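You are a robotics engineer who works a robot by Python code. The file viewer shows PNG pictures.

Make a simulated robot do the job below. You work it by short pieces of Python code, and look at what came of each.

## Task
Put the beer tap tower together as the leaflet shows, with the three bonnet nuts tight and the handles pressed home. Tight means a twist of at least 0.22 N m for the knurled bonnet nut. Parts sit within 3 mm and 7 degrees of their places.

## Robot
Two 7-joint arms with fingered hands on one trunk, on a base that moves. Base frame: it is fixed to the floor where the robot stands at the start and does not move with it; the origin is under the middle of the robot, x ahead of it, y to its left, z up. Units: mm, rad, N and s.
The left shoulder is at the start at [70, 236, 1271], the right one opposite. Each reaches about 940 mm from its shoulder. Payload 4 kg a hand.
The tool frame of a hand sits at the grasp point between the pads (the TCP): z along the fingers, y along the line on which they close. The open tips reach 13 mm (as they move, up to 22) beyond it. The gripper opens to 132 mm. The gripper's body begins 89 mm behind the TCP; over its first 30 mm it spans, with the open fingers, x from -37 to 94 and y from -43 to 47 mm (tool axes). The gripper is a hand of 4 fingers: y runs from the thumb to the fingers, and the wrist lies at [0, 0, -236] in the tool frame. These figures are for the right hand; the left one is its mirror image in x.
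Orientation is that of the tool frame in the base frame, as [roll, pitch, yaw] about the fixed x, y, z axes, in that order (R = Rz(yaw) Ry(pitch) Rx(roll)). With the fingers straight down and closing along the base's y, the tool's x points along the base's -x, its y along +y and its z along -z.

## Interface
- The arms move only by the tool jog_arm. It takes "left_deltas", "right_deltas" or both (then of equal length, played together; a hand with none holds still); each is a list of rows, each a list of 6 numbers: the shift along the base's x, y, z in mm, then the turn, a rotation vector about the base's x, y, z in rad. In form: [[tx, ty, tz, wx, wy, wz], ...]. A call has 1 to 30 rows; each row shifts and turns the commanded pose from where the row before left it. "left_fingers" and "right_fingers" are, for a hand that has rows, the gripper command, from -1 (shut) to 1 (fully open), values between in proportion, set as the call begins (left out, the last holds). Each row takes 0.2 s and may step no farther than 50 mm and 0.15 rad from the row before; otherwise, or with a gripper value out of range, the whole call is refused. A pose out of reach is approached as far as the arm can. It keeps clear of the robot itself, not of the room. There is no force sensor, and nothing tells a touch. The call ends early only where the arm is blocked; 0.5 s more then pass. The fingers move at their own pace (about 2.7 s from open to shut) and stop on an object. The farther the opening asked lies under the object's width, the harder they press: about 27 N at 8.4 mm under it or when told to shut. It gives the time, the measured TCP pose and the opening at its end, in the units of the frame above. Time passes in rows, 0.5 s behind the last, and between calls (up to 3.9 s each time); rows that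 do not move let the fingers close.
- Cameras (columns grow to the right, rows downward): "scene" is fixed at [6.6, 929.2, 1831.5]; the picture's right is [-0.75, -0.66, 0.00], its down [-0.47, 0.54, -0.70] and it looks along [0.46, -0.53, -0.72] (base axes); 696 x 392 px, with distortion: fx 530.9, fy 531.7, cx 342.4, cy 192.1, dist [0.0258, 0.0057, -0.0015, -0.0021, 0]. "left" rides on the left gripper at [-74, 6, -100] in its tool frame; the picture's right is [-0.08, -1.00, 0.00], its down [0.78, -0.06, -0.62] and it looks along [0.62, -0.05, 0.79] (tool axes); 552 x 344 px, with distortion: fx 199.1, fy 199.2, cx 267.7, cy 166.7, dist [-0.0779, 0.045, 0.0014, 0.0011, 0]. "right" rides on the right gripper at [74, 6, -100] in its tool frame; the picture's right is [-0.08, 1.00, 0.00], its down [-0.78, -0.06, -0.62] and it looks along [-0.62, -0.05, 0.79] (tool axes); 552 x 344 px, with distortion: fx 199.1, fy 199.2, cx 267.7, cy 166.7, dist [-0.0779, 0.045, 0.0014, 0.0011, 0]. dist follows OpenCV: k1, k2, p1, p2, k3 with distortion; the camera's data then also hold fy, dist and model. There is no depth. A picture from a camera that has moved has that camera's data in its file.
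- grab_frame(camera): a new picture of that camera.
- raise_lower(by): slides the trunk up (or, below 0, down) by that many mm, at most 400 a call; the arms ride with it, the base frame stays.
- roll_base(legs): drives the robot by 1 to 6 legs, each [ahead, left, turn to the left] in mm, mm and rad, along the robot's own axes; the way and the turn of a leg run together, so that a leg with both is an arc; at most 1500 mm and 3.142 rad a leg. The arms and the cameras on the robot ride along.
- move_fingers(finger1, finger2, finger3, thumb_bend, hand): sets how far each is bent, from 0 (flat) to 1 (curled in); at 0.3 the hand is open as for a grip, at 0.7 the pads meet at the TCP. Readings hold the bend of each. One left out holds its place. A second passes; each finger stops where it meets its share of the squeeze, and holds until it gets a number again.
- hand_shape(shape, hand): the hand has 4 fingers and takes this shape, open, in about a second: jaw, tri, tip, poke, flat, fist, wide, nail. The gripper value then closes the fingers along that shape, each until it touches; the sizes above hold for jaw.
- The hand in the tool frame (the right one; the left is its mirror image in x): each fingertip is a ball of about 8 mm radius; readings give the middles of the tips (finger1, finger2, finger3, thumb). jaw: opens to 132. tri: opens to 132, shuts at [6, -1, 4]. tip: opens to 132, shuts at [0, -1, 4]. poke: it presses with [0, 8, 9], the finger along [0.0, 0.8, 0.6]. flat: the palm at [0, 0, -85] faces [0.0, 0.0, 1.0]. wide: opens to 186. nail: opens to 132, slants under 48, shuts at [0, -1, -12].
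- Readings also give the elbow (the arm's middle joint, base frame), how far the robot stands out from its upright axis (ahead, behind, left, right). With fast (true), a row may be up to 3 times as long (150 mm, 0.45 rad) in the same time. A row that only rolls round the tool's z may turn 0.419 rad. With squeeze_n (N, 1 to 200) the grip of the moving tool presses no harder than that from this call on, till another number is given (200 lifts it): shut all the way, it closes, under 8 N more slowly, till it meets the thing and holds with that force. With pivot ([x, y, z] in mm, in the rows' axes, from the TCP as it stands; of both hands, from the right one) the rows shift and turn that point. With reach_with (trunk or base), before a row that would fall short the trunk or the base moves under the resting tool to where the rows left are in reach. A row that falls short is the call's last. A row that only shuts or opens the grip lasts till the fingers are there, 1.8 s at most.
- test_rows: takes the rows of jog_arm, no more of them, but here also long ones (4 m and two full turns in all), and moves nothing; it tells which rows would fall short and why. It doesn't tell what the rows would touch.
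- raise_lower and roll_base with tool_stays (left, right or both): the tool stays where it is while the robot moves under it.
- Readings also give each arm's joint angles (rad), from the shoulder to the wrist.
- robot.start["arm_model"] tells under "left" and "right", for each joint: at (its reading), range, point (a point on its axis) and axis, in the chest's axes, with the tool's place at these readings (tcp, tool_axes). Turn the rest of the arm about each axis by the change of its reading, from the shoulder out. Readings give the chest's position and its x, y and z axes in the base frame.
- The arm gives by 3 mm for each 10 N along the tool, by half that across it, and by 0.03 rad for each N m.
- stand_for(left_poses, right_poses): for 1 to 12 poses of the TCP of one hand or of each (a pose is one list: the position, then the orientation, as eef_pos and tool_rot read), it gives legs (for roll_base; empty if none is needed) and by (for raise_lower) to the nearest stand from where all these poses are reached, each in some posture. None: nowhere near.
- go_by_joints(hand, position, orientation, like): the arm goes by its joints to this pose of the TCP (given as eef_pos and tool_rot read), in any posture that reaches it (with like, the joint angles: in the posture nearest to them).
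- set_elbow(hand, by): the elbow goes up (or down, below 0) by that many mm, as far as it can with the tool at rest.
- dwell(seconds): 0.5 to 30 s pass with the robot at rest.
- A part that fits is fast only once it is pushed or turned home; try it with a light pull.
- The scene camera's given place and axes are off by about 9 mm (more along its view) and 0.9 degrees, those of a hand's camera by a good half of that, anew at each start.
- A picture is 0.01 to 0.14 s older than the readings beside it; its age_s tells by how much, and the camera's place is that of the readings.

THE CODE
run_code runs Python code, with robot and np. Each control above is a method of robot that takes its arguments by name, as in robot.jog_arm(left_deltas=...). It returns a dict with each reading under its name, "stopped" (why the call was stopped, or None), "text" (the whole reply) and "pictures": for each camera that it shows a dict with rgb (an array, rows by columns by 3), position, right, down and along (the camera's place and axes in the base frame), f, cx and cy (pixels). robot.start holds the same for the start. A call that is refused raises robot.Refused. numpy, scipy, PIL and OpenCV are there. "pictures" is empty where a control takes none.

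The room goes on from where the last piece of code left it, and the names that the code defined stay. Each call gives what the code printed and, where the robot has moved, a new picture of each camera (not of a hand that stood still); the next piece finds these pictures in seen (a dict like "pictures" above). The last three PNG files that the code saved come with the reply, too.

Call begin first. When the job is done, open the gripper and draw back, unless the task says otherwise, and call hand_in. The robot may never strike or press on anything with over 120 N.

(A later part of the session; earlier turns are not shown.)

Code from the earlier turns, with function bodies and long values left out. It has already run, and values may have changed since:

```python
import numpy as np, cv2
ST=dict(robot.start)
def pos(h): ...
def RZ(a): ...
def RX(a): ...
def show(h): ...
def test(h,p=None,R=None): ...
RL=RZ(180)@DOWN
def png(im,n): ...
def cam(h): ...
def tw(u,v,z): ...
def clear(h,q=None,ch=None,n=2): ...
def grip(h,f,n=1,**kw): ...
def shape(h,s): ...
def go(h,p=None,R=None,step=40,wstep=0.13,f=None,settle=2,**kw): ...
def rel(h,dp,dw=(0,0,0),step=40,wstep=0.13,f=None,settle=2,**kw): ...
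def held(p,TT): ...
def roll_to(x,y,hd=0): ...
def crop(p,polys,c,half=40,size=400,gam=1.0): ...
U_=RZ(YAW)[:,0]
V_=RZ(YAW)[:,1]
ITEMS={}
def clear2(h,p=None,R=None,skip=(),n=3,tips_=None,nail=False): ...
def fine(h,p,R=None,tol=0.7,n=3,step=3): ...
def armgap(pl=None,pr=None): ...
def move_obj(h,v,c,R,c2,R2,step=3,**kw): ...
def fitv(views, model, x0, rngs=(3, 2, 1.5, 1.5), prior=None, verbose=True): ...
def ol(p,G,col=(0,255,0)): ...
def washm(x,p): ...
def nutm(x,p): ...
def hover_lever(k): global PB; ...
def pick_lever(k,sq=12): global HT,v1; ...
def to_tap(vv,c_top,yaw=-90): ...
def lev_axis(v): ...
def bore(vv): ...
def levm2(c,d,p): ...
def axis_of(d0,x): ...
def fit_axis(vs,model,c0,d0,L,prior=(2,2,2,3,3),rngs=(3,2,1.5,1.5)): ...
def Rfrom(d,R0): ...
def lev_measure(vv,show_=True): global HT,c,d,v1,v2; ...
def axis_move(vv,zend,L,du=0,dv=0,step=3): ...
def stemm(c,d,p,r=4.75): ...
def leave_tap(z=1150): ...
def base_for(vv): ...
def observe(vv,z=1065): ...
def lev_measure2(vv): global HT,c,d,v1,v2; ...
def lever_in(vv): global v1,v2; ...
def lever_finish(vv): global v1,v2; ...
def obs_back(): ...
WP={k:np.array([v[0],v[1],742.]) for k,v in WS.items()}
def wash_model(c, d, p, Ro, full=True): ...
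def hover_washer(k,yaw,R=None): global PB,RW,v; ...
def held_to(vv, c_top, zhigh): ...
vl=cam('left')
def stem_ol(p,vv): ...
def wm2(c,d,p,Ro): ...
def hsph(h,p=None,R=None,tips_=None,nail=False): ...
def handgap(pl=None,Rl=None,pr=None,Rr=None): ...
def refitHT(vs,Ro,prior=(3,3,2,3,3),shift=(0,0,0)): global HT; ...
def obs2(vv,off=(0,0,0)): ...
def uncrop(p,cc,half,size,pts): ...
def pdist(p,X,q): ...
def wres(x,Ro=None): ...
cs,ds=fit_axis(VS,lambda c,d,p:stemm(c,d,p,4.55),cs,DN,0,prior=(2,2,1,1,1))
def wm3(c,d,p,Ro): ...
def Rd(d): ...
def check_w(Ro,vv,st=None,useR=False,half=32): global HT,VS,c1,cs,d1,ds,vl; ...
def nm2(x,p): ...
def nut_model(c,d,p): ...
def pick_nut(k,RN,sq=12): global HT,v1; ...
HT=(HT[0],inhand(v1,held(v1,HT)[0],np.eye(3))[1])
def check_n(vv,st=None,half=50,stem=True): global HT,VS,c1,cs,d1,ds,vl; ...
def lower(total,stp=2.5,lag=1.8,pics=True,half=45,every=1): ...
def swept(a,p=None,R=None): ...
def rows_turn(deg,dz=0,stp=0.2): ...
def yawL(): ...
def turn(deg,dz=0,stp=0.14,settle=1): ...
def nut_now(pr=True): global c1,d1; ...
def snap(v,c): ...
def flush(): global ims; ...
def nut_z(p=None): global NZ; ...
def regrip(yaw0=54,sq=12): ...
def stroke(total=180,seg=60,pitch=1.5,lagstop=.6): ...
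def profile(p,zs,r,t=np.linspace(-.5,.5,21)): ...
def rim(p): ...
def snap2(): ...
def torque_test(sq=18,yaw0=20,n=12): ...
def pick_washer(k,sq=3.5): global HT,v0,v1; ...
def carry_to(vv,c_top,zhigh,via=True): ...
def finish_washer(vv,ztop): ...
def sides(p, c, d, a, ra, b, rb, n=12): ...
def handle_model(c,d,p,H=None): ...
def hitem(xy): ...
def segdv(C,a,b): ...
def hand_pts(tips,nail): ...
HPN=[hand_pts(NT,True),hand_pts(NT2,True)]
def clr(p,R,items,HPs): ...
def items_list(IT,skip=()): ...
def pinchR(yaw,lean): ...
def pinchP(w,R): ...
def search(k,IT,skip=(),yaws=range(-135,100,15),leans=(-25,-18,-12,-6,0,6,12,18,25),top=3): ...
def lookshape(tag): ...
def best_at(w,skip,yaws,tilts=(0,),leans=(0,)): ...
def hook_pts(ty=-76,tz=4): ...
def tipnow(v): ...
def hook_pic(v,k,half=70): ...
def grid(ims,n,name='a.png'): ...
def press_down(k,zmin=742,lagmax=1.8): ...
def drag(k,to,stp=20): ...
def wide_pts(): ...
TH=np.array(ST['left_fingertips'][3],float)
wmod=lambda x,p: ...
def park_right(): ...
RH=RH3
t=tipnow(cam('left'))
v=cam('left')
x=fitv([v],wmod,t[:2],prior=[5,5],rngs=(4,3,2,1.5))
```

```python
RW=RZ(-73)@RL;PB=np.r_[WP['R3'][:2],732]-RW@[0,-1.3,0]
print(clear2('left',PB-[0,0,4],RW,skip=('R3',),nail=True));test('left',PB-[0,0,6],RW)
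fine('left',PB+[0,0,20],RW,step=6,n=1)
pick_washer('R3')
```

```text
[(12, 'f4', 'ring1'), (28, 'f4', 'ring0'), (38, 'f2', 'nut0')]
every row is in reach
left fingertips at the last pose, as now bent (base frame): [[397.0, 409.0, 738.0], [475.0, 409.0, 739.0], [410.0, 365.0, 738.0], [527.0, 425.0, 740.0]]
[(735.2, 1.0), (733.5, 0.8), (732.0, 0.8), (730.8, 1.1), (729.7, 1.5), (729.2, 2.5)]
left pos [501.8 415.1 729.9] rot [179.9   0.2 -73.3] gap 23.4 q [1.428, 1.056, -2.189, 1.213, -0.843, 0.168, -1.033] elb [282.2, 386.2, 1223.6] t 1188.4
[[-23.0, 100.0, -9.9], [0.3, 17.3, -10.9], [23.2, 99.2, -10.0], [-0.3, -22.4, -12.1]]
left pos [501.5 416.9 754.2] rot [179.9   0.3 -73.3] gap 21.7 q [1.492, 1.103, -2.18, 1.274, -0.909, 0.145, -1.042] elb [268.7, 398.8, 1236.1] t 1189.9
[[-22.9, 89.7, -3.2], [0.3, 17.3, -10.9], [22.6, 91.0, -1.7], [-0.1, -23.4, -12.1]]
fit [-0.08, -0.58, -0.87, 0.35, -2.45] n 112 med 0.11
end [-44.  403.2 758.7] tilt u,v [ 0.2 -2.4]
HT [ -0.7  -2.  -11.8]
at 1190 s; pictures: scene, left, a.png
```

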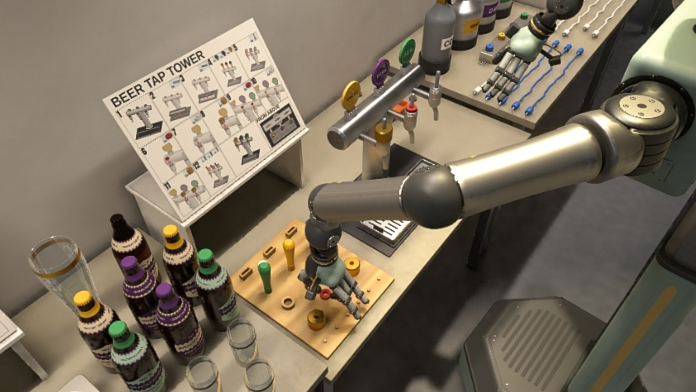

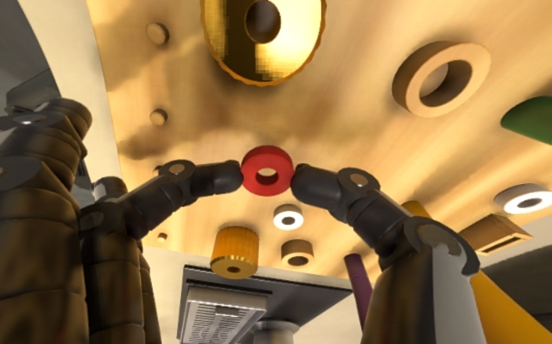

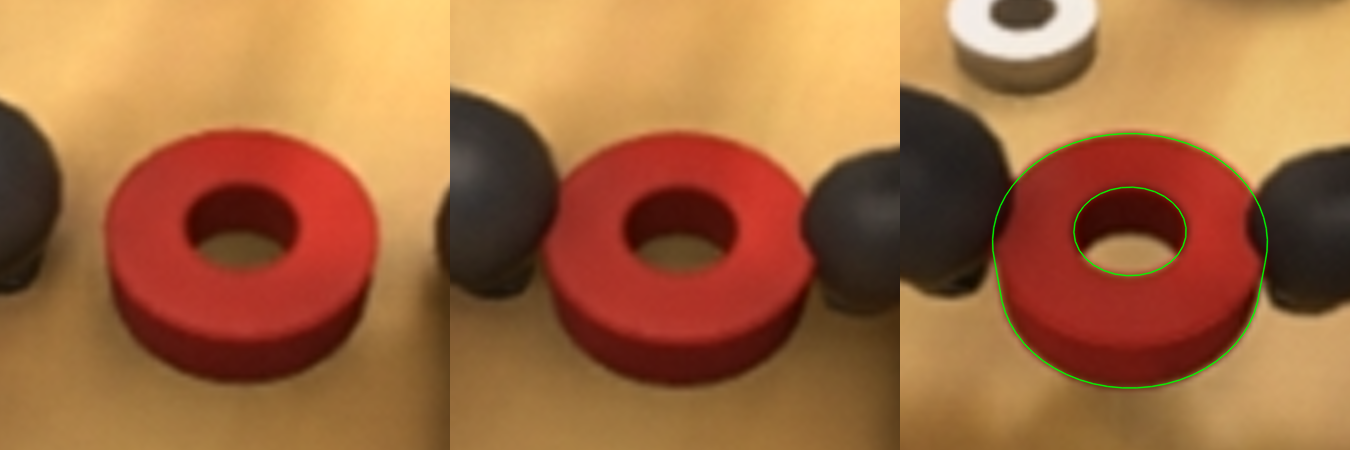

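```python
ITEMS.pop('R3')
carry_to(-120,tw(0,-120,1103),1160)
check_w(13.5,-120)
```

```text
pred (19, 'f3', 'f3')
left pos [ 574.7 -101.  1088.6] rot [-179.8    2.7  -86.7] gap 20.8 q [2.231, 0.082, -2.154, 1.511, -1.15, 0.672, -0.147] elb [374.8, 103.1, 1467.0] t 1197.6
(17, 'f3', 'f3')
fit [0.76, -0.11, 0.03, -1.65, 0.27] n 113 med 0.12
end [  -1.4 -118.6 1092.5] tilt u,v [-1.7  0.3]
fit [0.43, 0.41] n 62 med 0.12
stem top [   0.5 -119.6 1087. ] washer end - stem [-1.8  1.   5.5]
at 1198 s; pictures: scene, left, a.png
```

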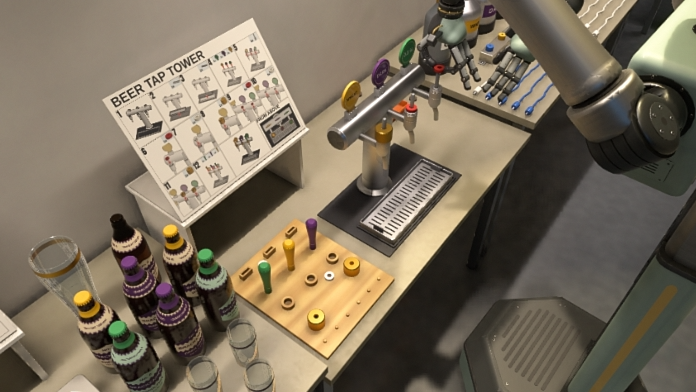

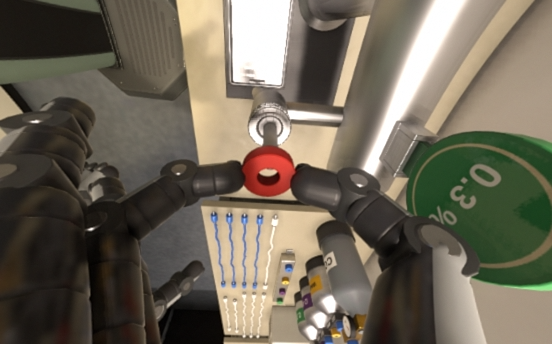

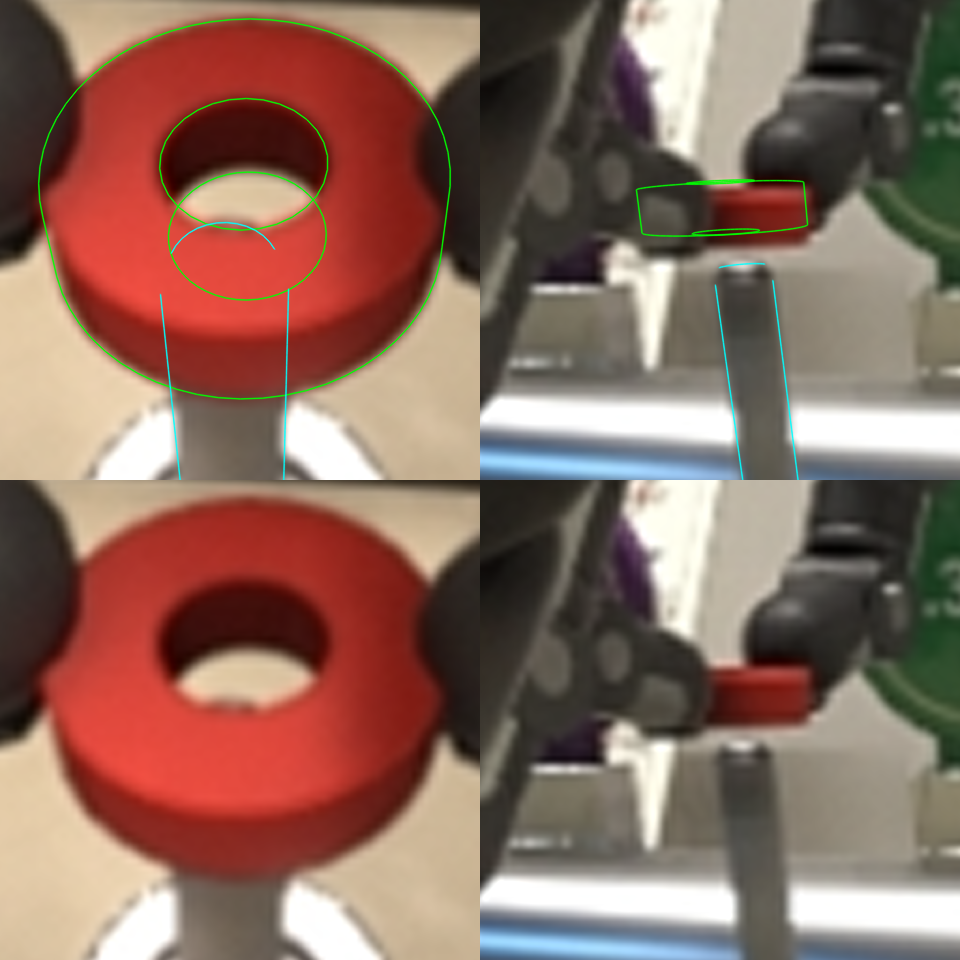

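```python
rel('right',[0,-8,-3],step=8,settle=0)
rel('left',U_*1.7-V_*.4+[0,0,-2],step=2)
check_w(13.5,-120,st=cs,useR=True);print(armgap())
```

```text
fit [0.09, -0.53, -0.78, -0.07, -0.64] n 159 med 0.2
end [   1.1 -118.8 1089.1] tilt u,v [-1.8 -0.3]
fit [0.96, 0.97] n 61 med 0.11
stem top [   1.5 -118.7 1087. ] washer end - stem [-0.4 -0.1  2.1]
(23, 'f3', 'f3')
at 1200 s; pictures: scene, right, a.png
```

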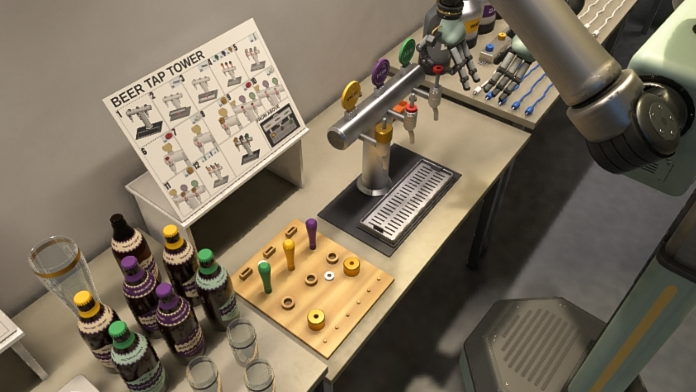

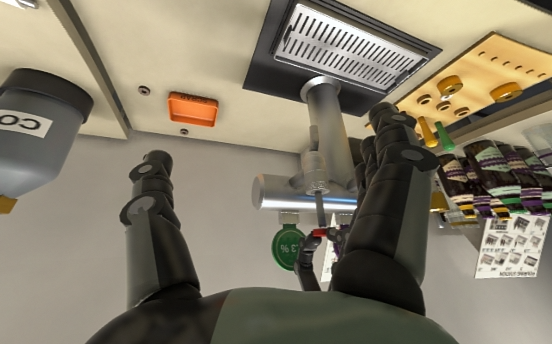

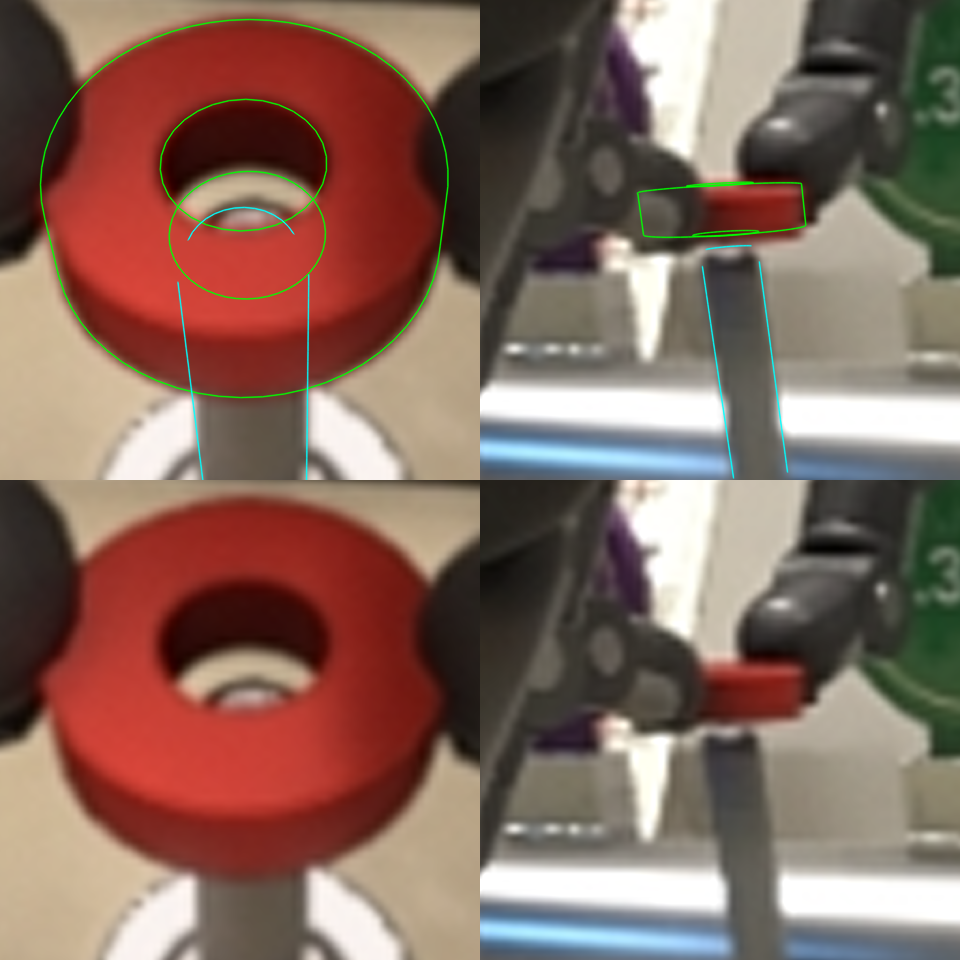

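```python
l=lower(10,stp=2,lag=1.8,half=32);print(armgap(),ST['left_finger_gap'])
```

```text
[(1095.1, 0.3), (1094.0, 1.2), (1092.9, 2.2)] [   1.3 -119.5 1092.9]
(20, 'f3', 'f3') 20.8
at 1202 s; pictures: scene, left, a.png
```

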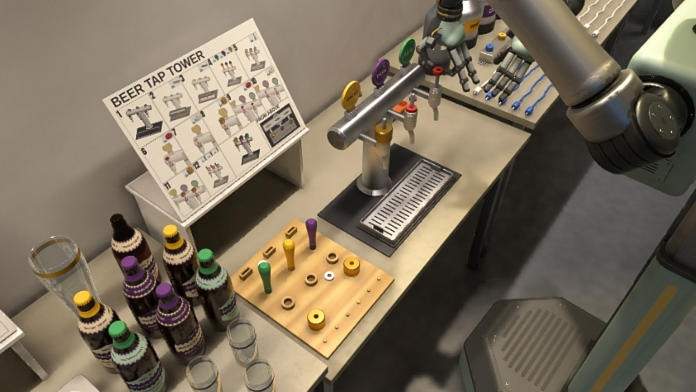

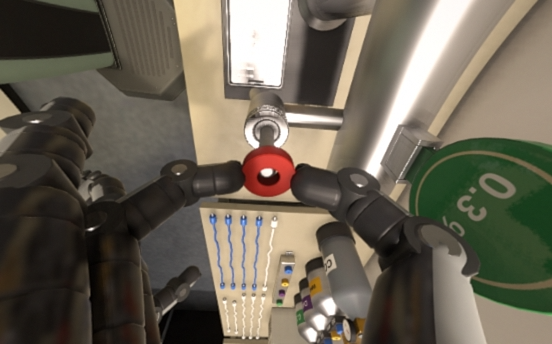

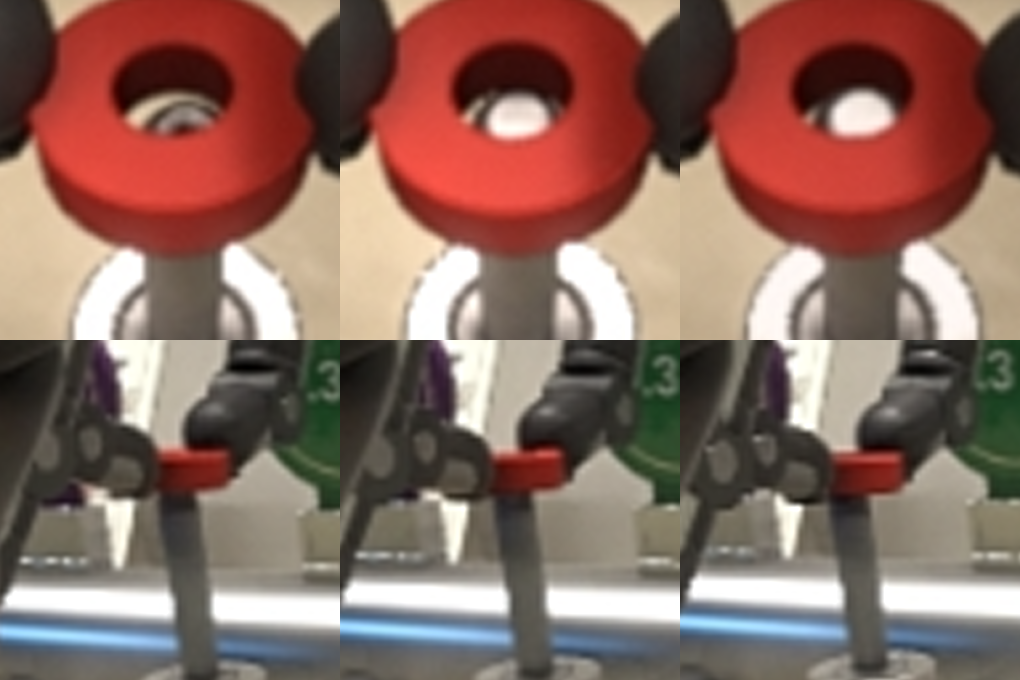

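```python
rel('left',-U_*.7+[0,0,.8],step=1,settle=1)
l=lower(6,stp=2,lag=1.8,half=32);print(armgap(),ST['left_finger_gap'])
```

```text
[(1092.5, 2.4)] [   0.3 -119.9 1092.5]
(19, 'f3', 'f3') 20.8
at 1204 s; pictures: scene, a.png
```

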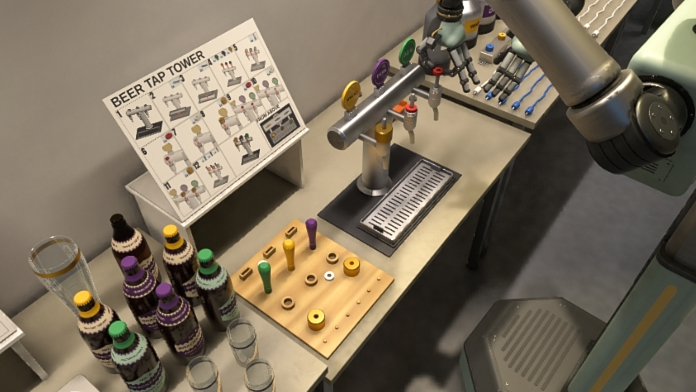

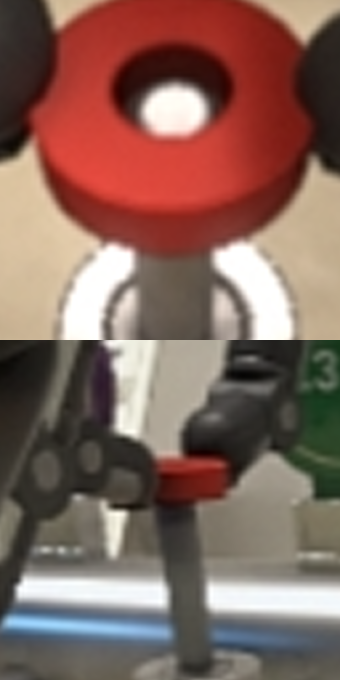

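```python
l=lower(7.5,stp=2.5,lag=3,half=32);print(armgap(),ST['left_finger_gap'])
```

```text
[(1089.2, -1.0), (1086.4, -1.4), (1083.5, -1.7)] [   0.5 -120.3 1083.5]
(16, 'f3', 'f3') 20.7
at 1206 s; pictures: scene, left, a.png
```

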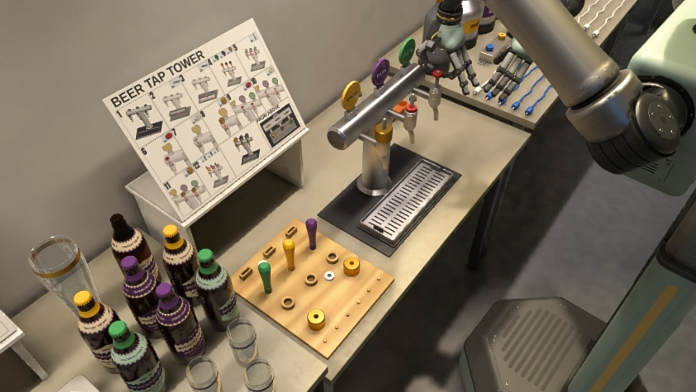

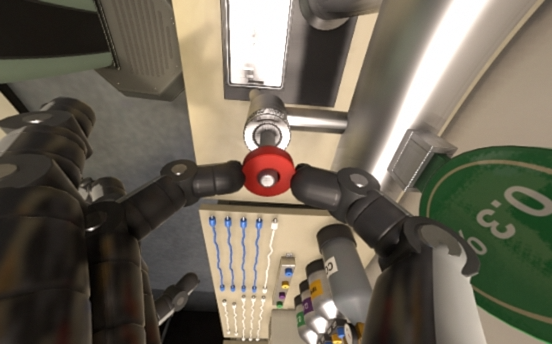

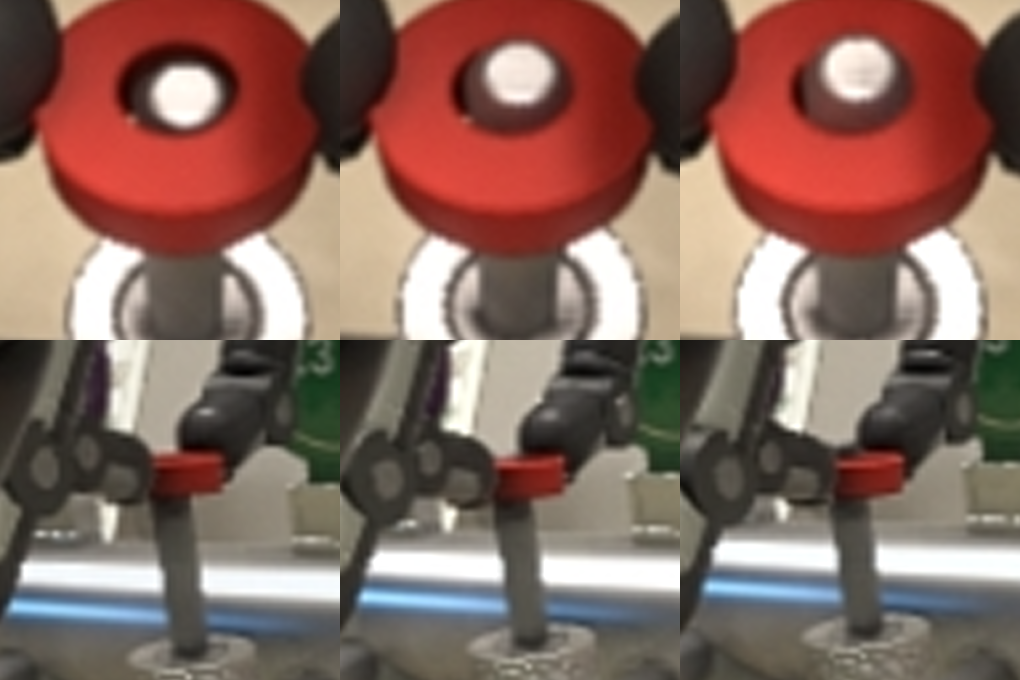

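```python
finish_washer(-120,1048.1)
```

```text
(46, 'f3', 'f3')
[  -0.3 -118.3 1052.8]
[  -0.3 -120.  1048.6]
pred gap (59, 'f3', 'f3') [(104, 'f3', 'tapR')]
(59, 'f3', 'f3')
at 1217 s; pictures: scene, right, left, a.png
```

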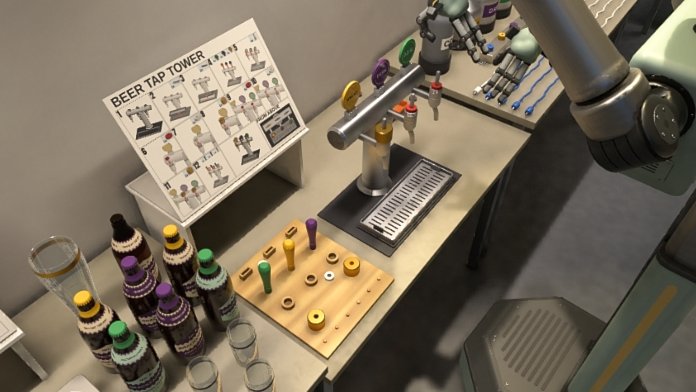

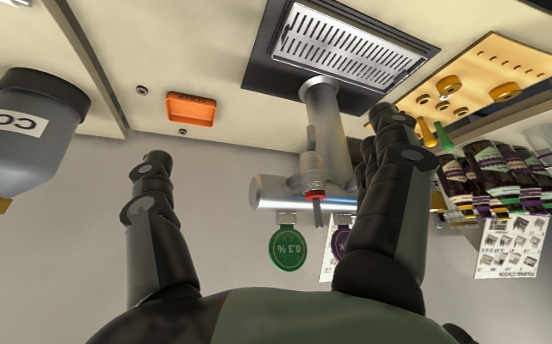

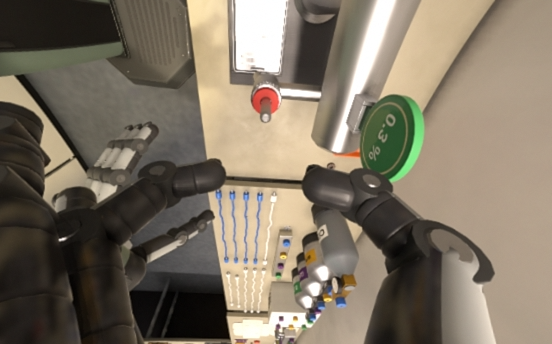

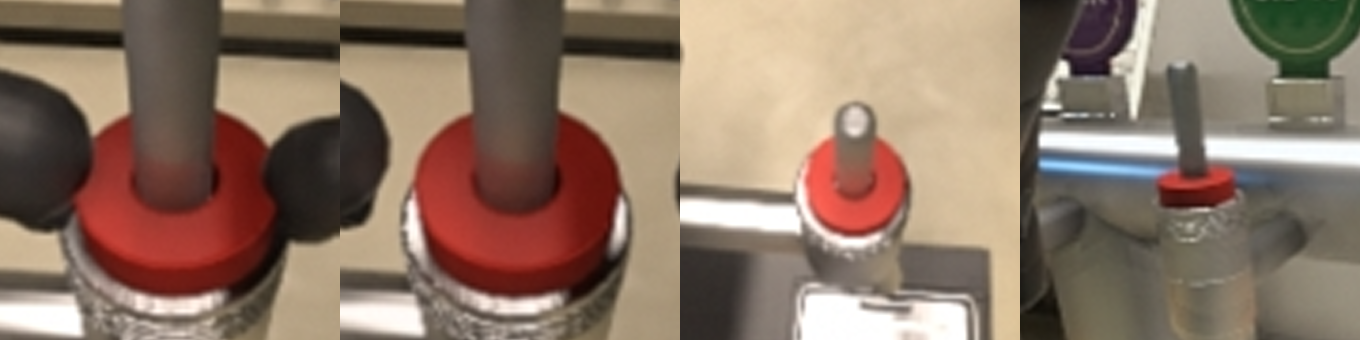

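```python
for i in range(6):
    q=np.array([440,369.6])+(i-2)*np.array([-2.3,43.4]);ITEMS['peg%d'%i]=[(np.r_[q,734],np.r_[q,738],4.5)]
for k,vv in(('wM',0),('wR',-120)): ITEMS[k]=[(tw(0,vv,1040),tw(0,vv,1044),14)]
print(best_at(WP['W2'],('W2',),range(-120,-60,2),(-2,)))
go('left',[520,100,1170],RZ(-70)@RL,step=35,settle=0);go('left',[490,300,1120],step=35,settle=0)
RWx=RZ(-95)@RX(-2)@RL
go('left',[500,350,950],RWx,step=35,settle=0)
test('left',np.r_[WP['W2'][:2],727],RWx)
def hover_washer(k,R):
    global PB,RW,v
    RW=R;PB=np.r_[WP[k][:2],743.5]-RW@[0,-1.3,-11.5]
    go('left',PB+[0,0,130],RW,step=25,settle=0);go('left',PB+[0,0,70],RW,step=15,settle=0);v=fine('left',PB+[0,0,22],RW,step=12)
    x=fitv([v],wmod,WP[k][:2],prior=[2,2]);print('shift',x-WP[k][:2])
    png(crop(v,ol(v,wmod(x,v)),WP[k],70,500),'a.png')
    WP[k][:2]=(2*x+WP[k][:2])/3;PB=np.r_[WP[k][:2],743.5]-RW@[0,-1.3,-11.5]
hover_washer('W2',RWx);show('left');print(clear2('left',PB-[0,0,4],RW,skip=('W2',),nail=True))
```

```text
((8.0, 'f3', 'peg1'), -94, -2, 0)
every row is in reach
left fingertips at the last pose, as now bent (base frame): [[441.0, 393.0, 740.0], [516.0, 364.0, 737.0], [438.0, 347.0, 740.0], [570.0, 359.0, 737.0]]
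fit [542.79, 360.86] n 82 med 0.13
shift [0.6 0.5]
left pos [542.2 359.3 754.6] rot [178.    0.1 -94.9] gap 36.9 q [1.482, 0.942, -2.149, 1.218, -0.969, 0.166, -1.316] elb [314.5, 366.7, 1231.0] t 1228.6
[(9, 'f1', 'peg3'), (10, 'f3', 'peg1'), (11, 'f1', 'peg2')]
at 1229 s; pictures: scene, left, a.png
```

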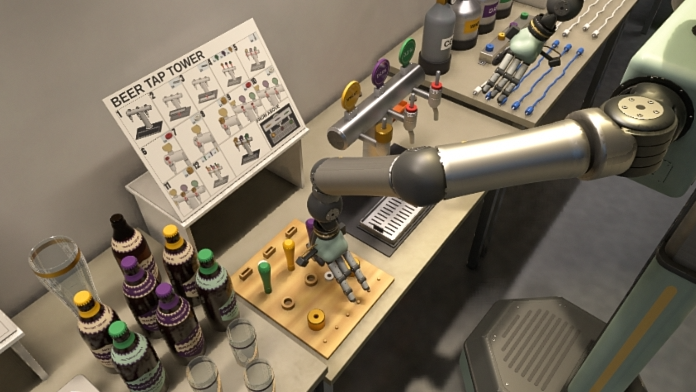

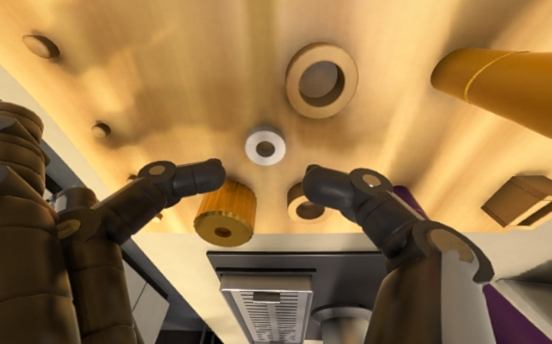

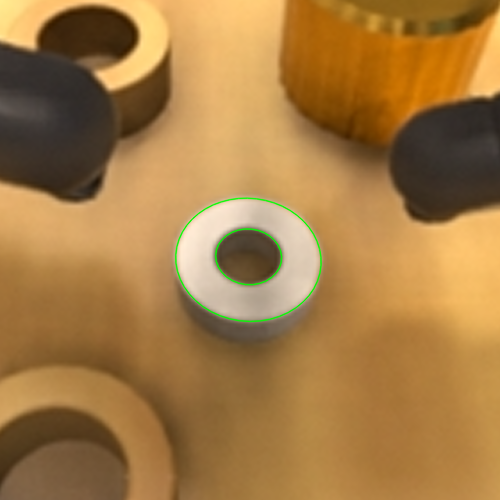

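```python
pick_washer('W2',3)
```

```text
[(733.9, -0.5), (732.9, -0.0), (731.9, 0.4), (730.3, 0.4), (729.7, 1.3), (728.5, 1.6), (729.6, 4.1)]
left pos [542.2 359.4 728.4] rot [178.4  -0.1 -94.9] gap 20.0 q [1.415, 0.909, -2.145, 1.152, -0.915, 0.18, -1.326] elb [321.2, 357.1, 1210.5] t 1237.0
[[-22.9, 101.7, -11.4], [0.0, 14.9, -11.2], [23.2, 101.5, -11.1], [0.1, -23.0, -12.6]]
left pos [541.1 360.  751.8] rot [178.    0.  -94.9] gap 17.3 q [1.47, 0.942, -2.138, 1.208, -0.97, 0.168, -1.325] elb [311.9, 362.5, 1230.0] t 1238.4
[[-23.0, 90.5, -3.0], [-0.1, 14.5, -9.5], [22.3, 92.3, -4.2], [-0.1, -23.3, -11.9]]
fit [0.24, 0.3, -0.71, -3.86, 1.24] n 109 med 0.16
end [ -5.6 344.3 755.6] tilt u,v [-4.1  1.5]
HT [ -0.4  -3.8 -12.4]
at 1238 s; pictures: scene, left, a.png
```

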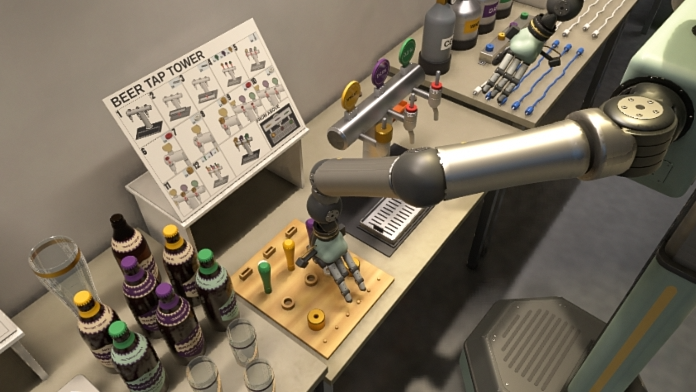

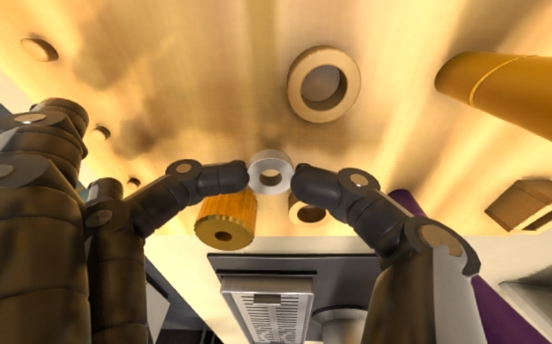

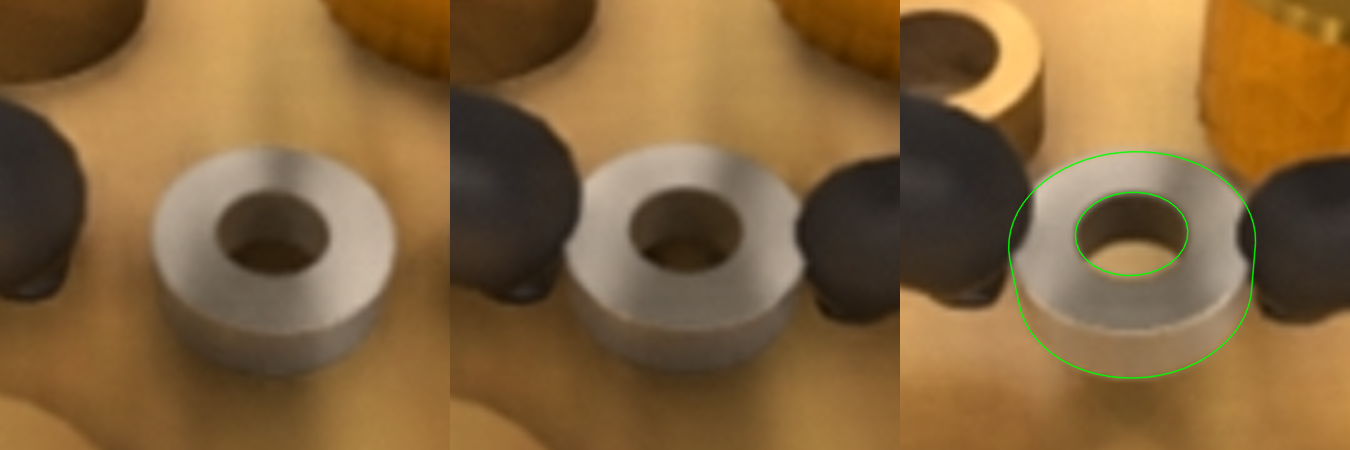

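```python
ITEMS.pop('W2')
rel('right',[0,-6,-3],step=8,settle=0)
carry_to(-120,tw(0,-120,1104),1160)
check_w(12.1,-120)
```

```text
pred (23, 'f3', 'f3')
left pos [ 576.2 -102.7 1092.5] rot [-178.    -1.   -86.5] gap 18.7 q [2.201, 0.164, -2.073, 1.562, -1.164, 0.586, -0.131] elb [380.5, 128.4, 1458.3] t 1247.2
(25, 'f3', 'f3')
fit [-0.01, -0.56, -0.41, 1.25, -2.43] n 110 med 0.16
end [   0.7 -120.9 1097. ] tilt u,v [ 0.9 -2.5]
fit [-0.55, -0.59] n 87 med 0.17
stem top [  -0.6 -120.6 1087. ] washer end - stem [ 1.3 -0.3 10. ]
at 1247 s; pictures: scene, right, left, a.png
```

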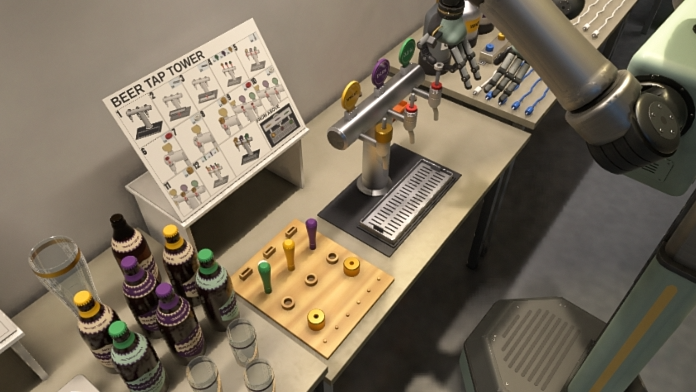

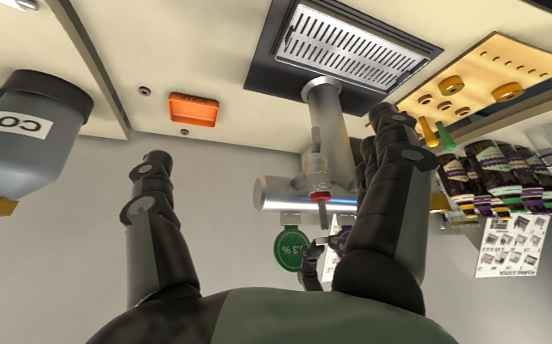

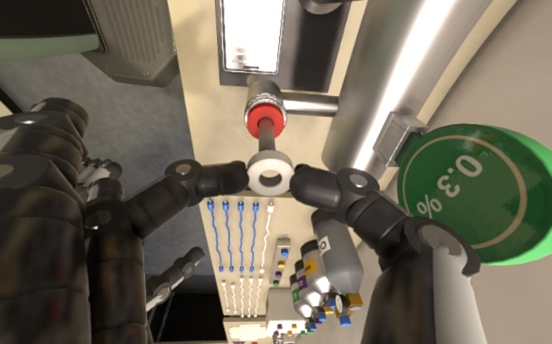

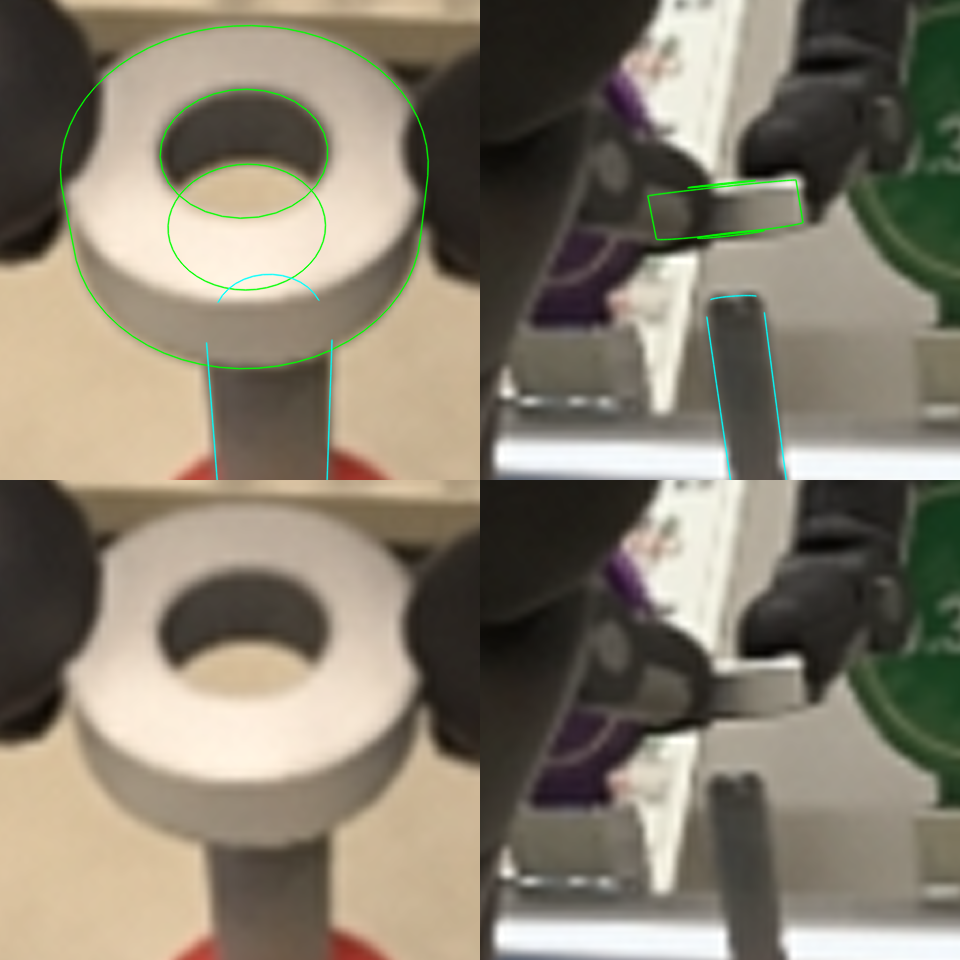

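```python
rel('left',-U_*1.3+V_*.5+[0,0,-7.5],step=2.5)
check_w(12.1,-120,st=cs);print(armgap())
```

```text
fit [-0.47, -0.02, -0.52, 3.47, 0.52] n 110 med 0.12
end [   1.1 -120.6 1089.4] tilt u,v [ 4.5 -2.2]
fit [1.23, 1.01] n 74 med 0.17
stem top [   0.7 -119.6 1087. ] washer end - stem [ 0.4 -0.9  2.4]
(22, 'f3', 'f3')
at 1249 s; pictures: scene, left, a.png
```

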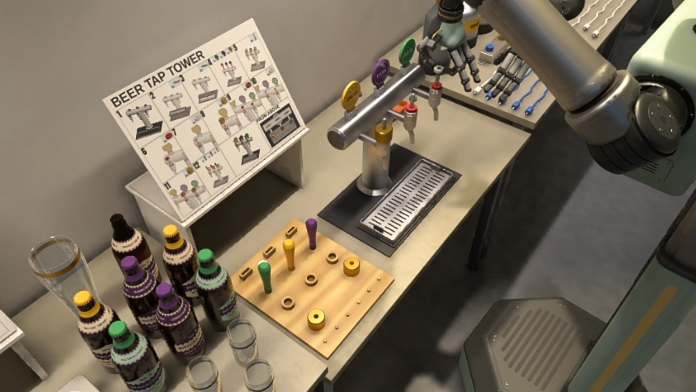

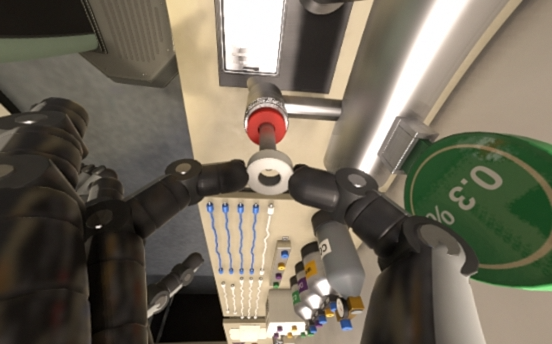

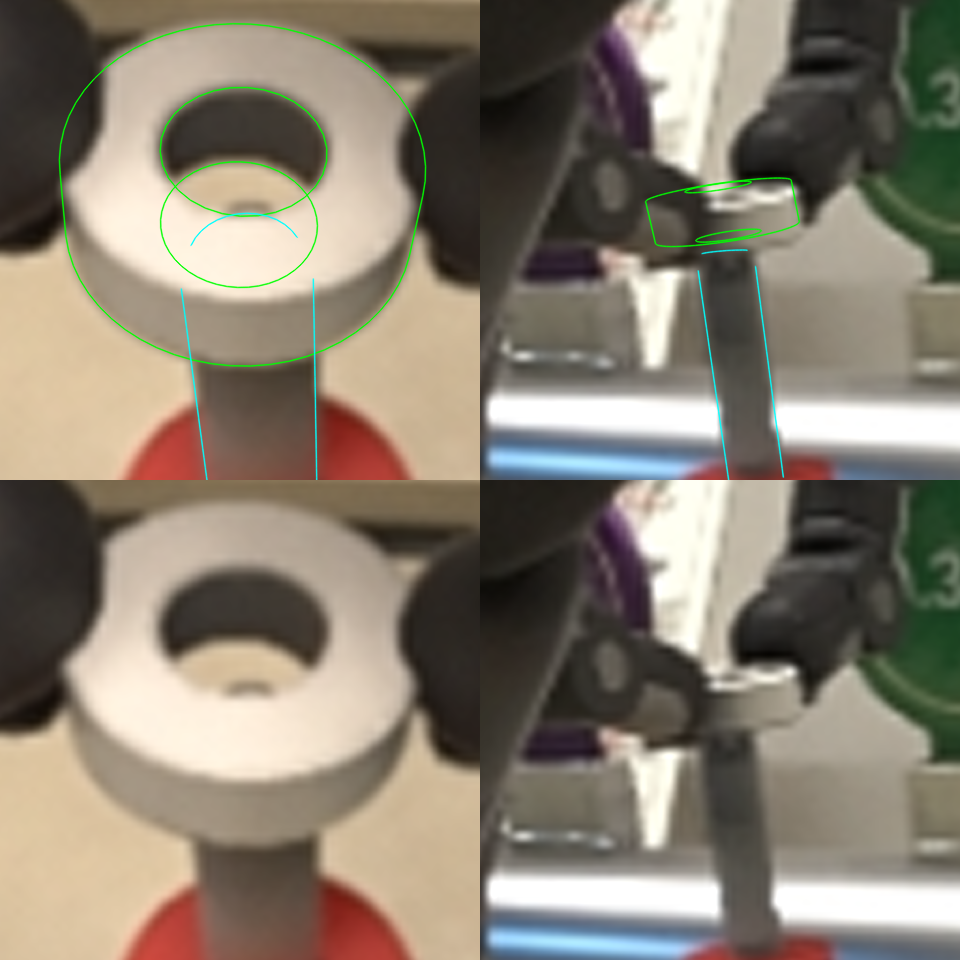

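```python
c,R=held(vl,HT)
move_obj('left',vl,c,R,np.r_[cs[:2],c[2]]-U_*.2+V_*.1,np.eye(3),step=2,settle=0)
l=lower(10,stp=2.5,lag=3,half=32);print(armgap(),ST['left_finger_gap'])
```

```text
[(1094.3, 1.2), (1091.9, 1.3), (1088.6, 0.5), (1086.9, 1.3)] [   0.8 -119.8 1086.9]
(20, 'f3', 'f3') 15.9
at 1252 s; pictures: scene, left, a.png
```

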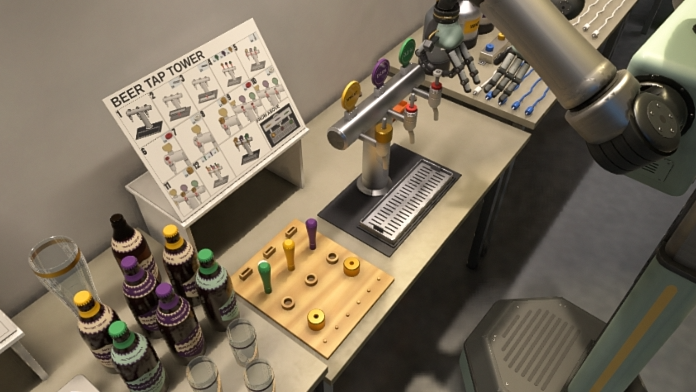

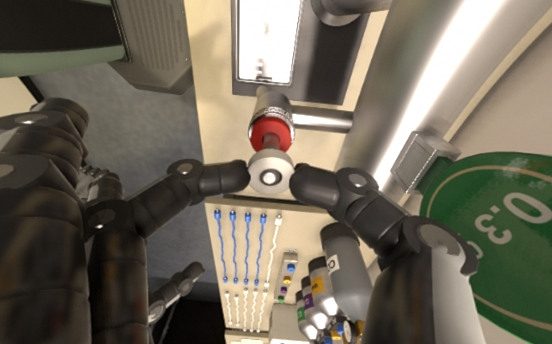

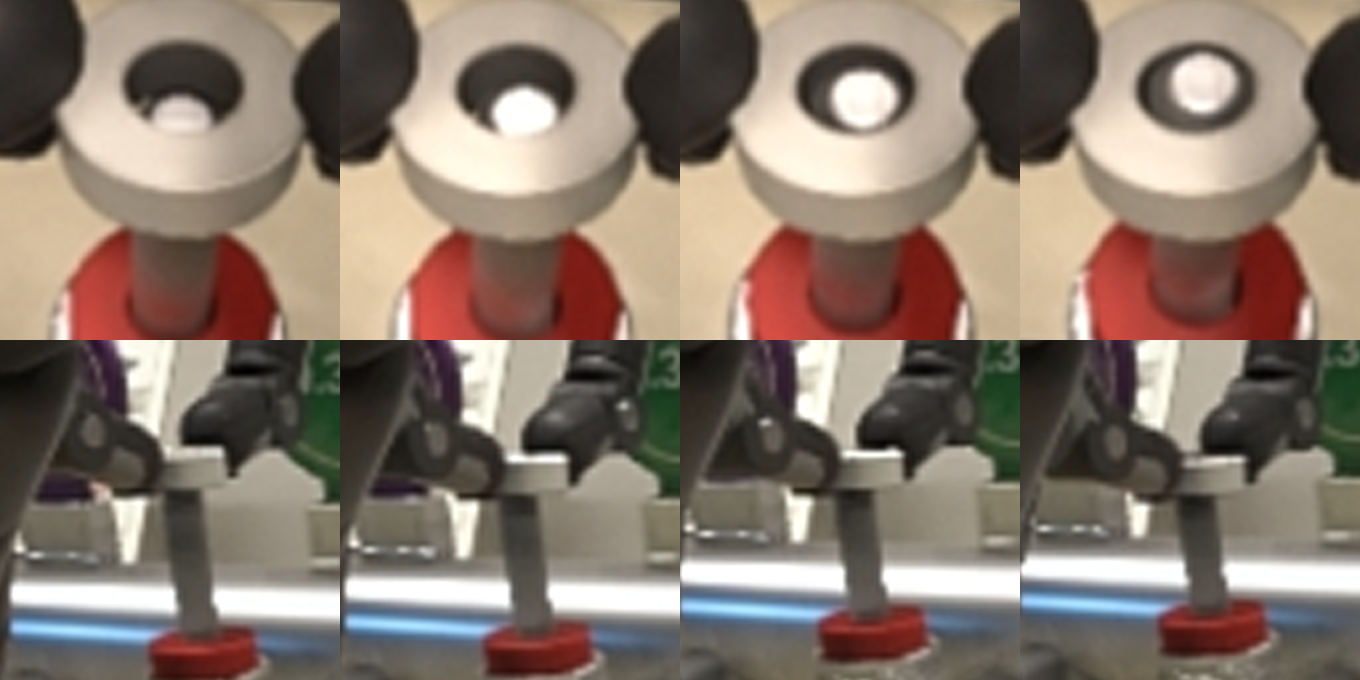

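```python
finish_washer(-120,1056.6)
```

```text
(48, 'f3', 'f3')
[  -1.6 -119.4 1059.5]
[   0.1 -121.3 1057.3]
pred gap (57, 'f3', 'f3') [(104, 'f3', 'tapR')]
(57, 'f3', 'f3')
at 1264 s; pictures: scene, right, left, a.png
```

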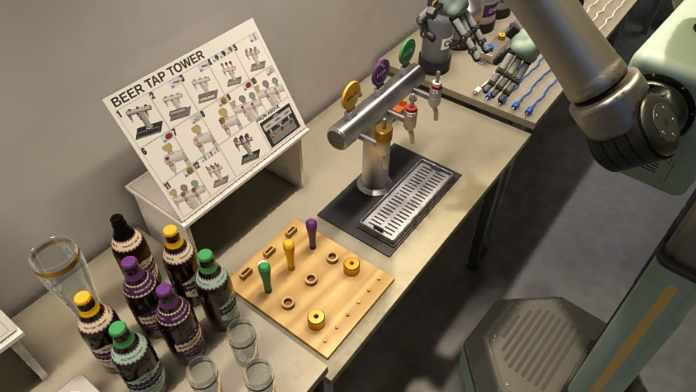

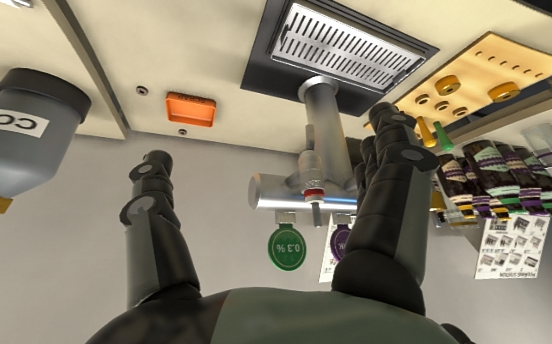

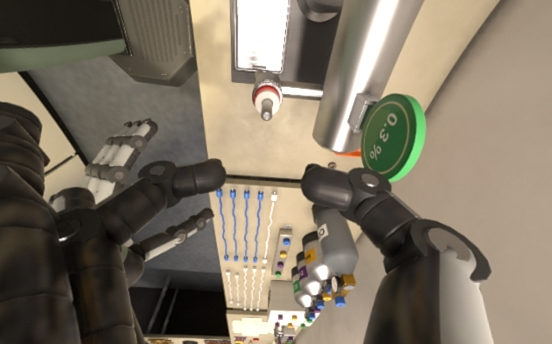

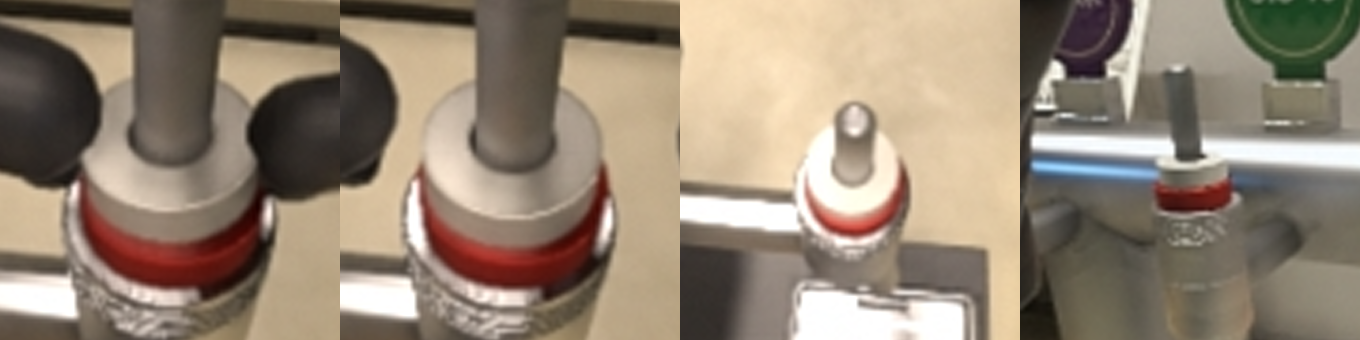

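```python
go('left',[470,100,1170],RZ(-45)@RL,step=35,settle=0);go('left',[440,150,1120],RZ(0)@RL,step=35,settle=0)
park_right();print(clear2('right',pos('right')+[55,320,0]),clear2('left',pos('left')+[55,320,0],nail=True))
roll_to(70,185,0)
it=items_list(ITEMS,('W3',))
R95=RZ(94)@RX(1.5)@RL
for z in(880,865,850,830,800,770,729):
    print(z,[clr(np.array([x,445.2,z]),R95,it,HPN) for x in(560,620,660,680,694)])
```

```text
[(82, 'f3', 'tapM'), (83, 'f4', 'tapR'), (86, 'f3', 'wM')] [(167, 'f4', 'neck'), (203, 'f3', 'barL'), (215, 'f2', 'neck')]
base [71.8, 187.0, -0.003]
880 [(31.3, 'f3', 'hG'), (52.9, 'f2', 'hG'), (30.2, 'f1', 'shelf'), (14.4, 'f1', 'shelf'), (3.4, 'f1', 'shelf')]
865 [(17.9, 'f3', 'hG'), (41.0, 'f2', 'hG'), (39.3, 'f1', 'shelf'), (23.5, 'f1', 'shelf'), (13.8, 'f1', 'shelf')]
850 [(6.0, 'f3', 'hG'), (30.7, 'f2', 'hG'), (31.3, 'f4', 'hY'), (33.2, 'f4', 'hY'), (23.7, 'f1', 'shelf')]
830 [(-2.1, 'f3', 'hG'), (21.3, 'f2', 'hG'), (20.6, 'f4', 'hY'), (20.7, 'f4', 'hY'), (23.1, 'f4', 'hY')]
800 [(-9.3, 'f3', 'hG'), (19.5, 'f2', 'hG'), (16.3, 'f4', 'hY'), (13.5, 'f4', 'hY'), (14.9, 'f4', 'hY')]
770 [(-11.7, 'f3', 'hG'), (7.7, 'f3', 'holdP'), (16.1, 'f4', 'hY'), (12.2, 'f4', 'hY'), (11.6, 'f4', 'hY')]
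729 [(-9.1, 'f3', 'hG'), (-12.0, 'cam', 'hY'), (-14.0, 'palm', 'hY'), (-2.4, 'palm', 'hY'), (9.9, 'palm', 'hY')]
at 1273 s; pictures: scene, right, left
```

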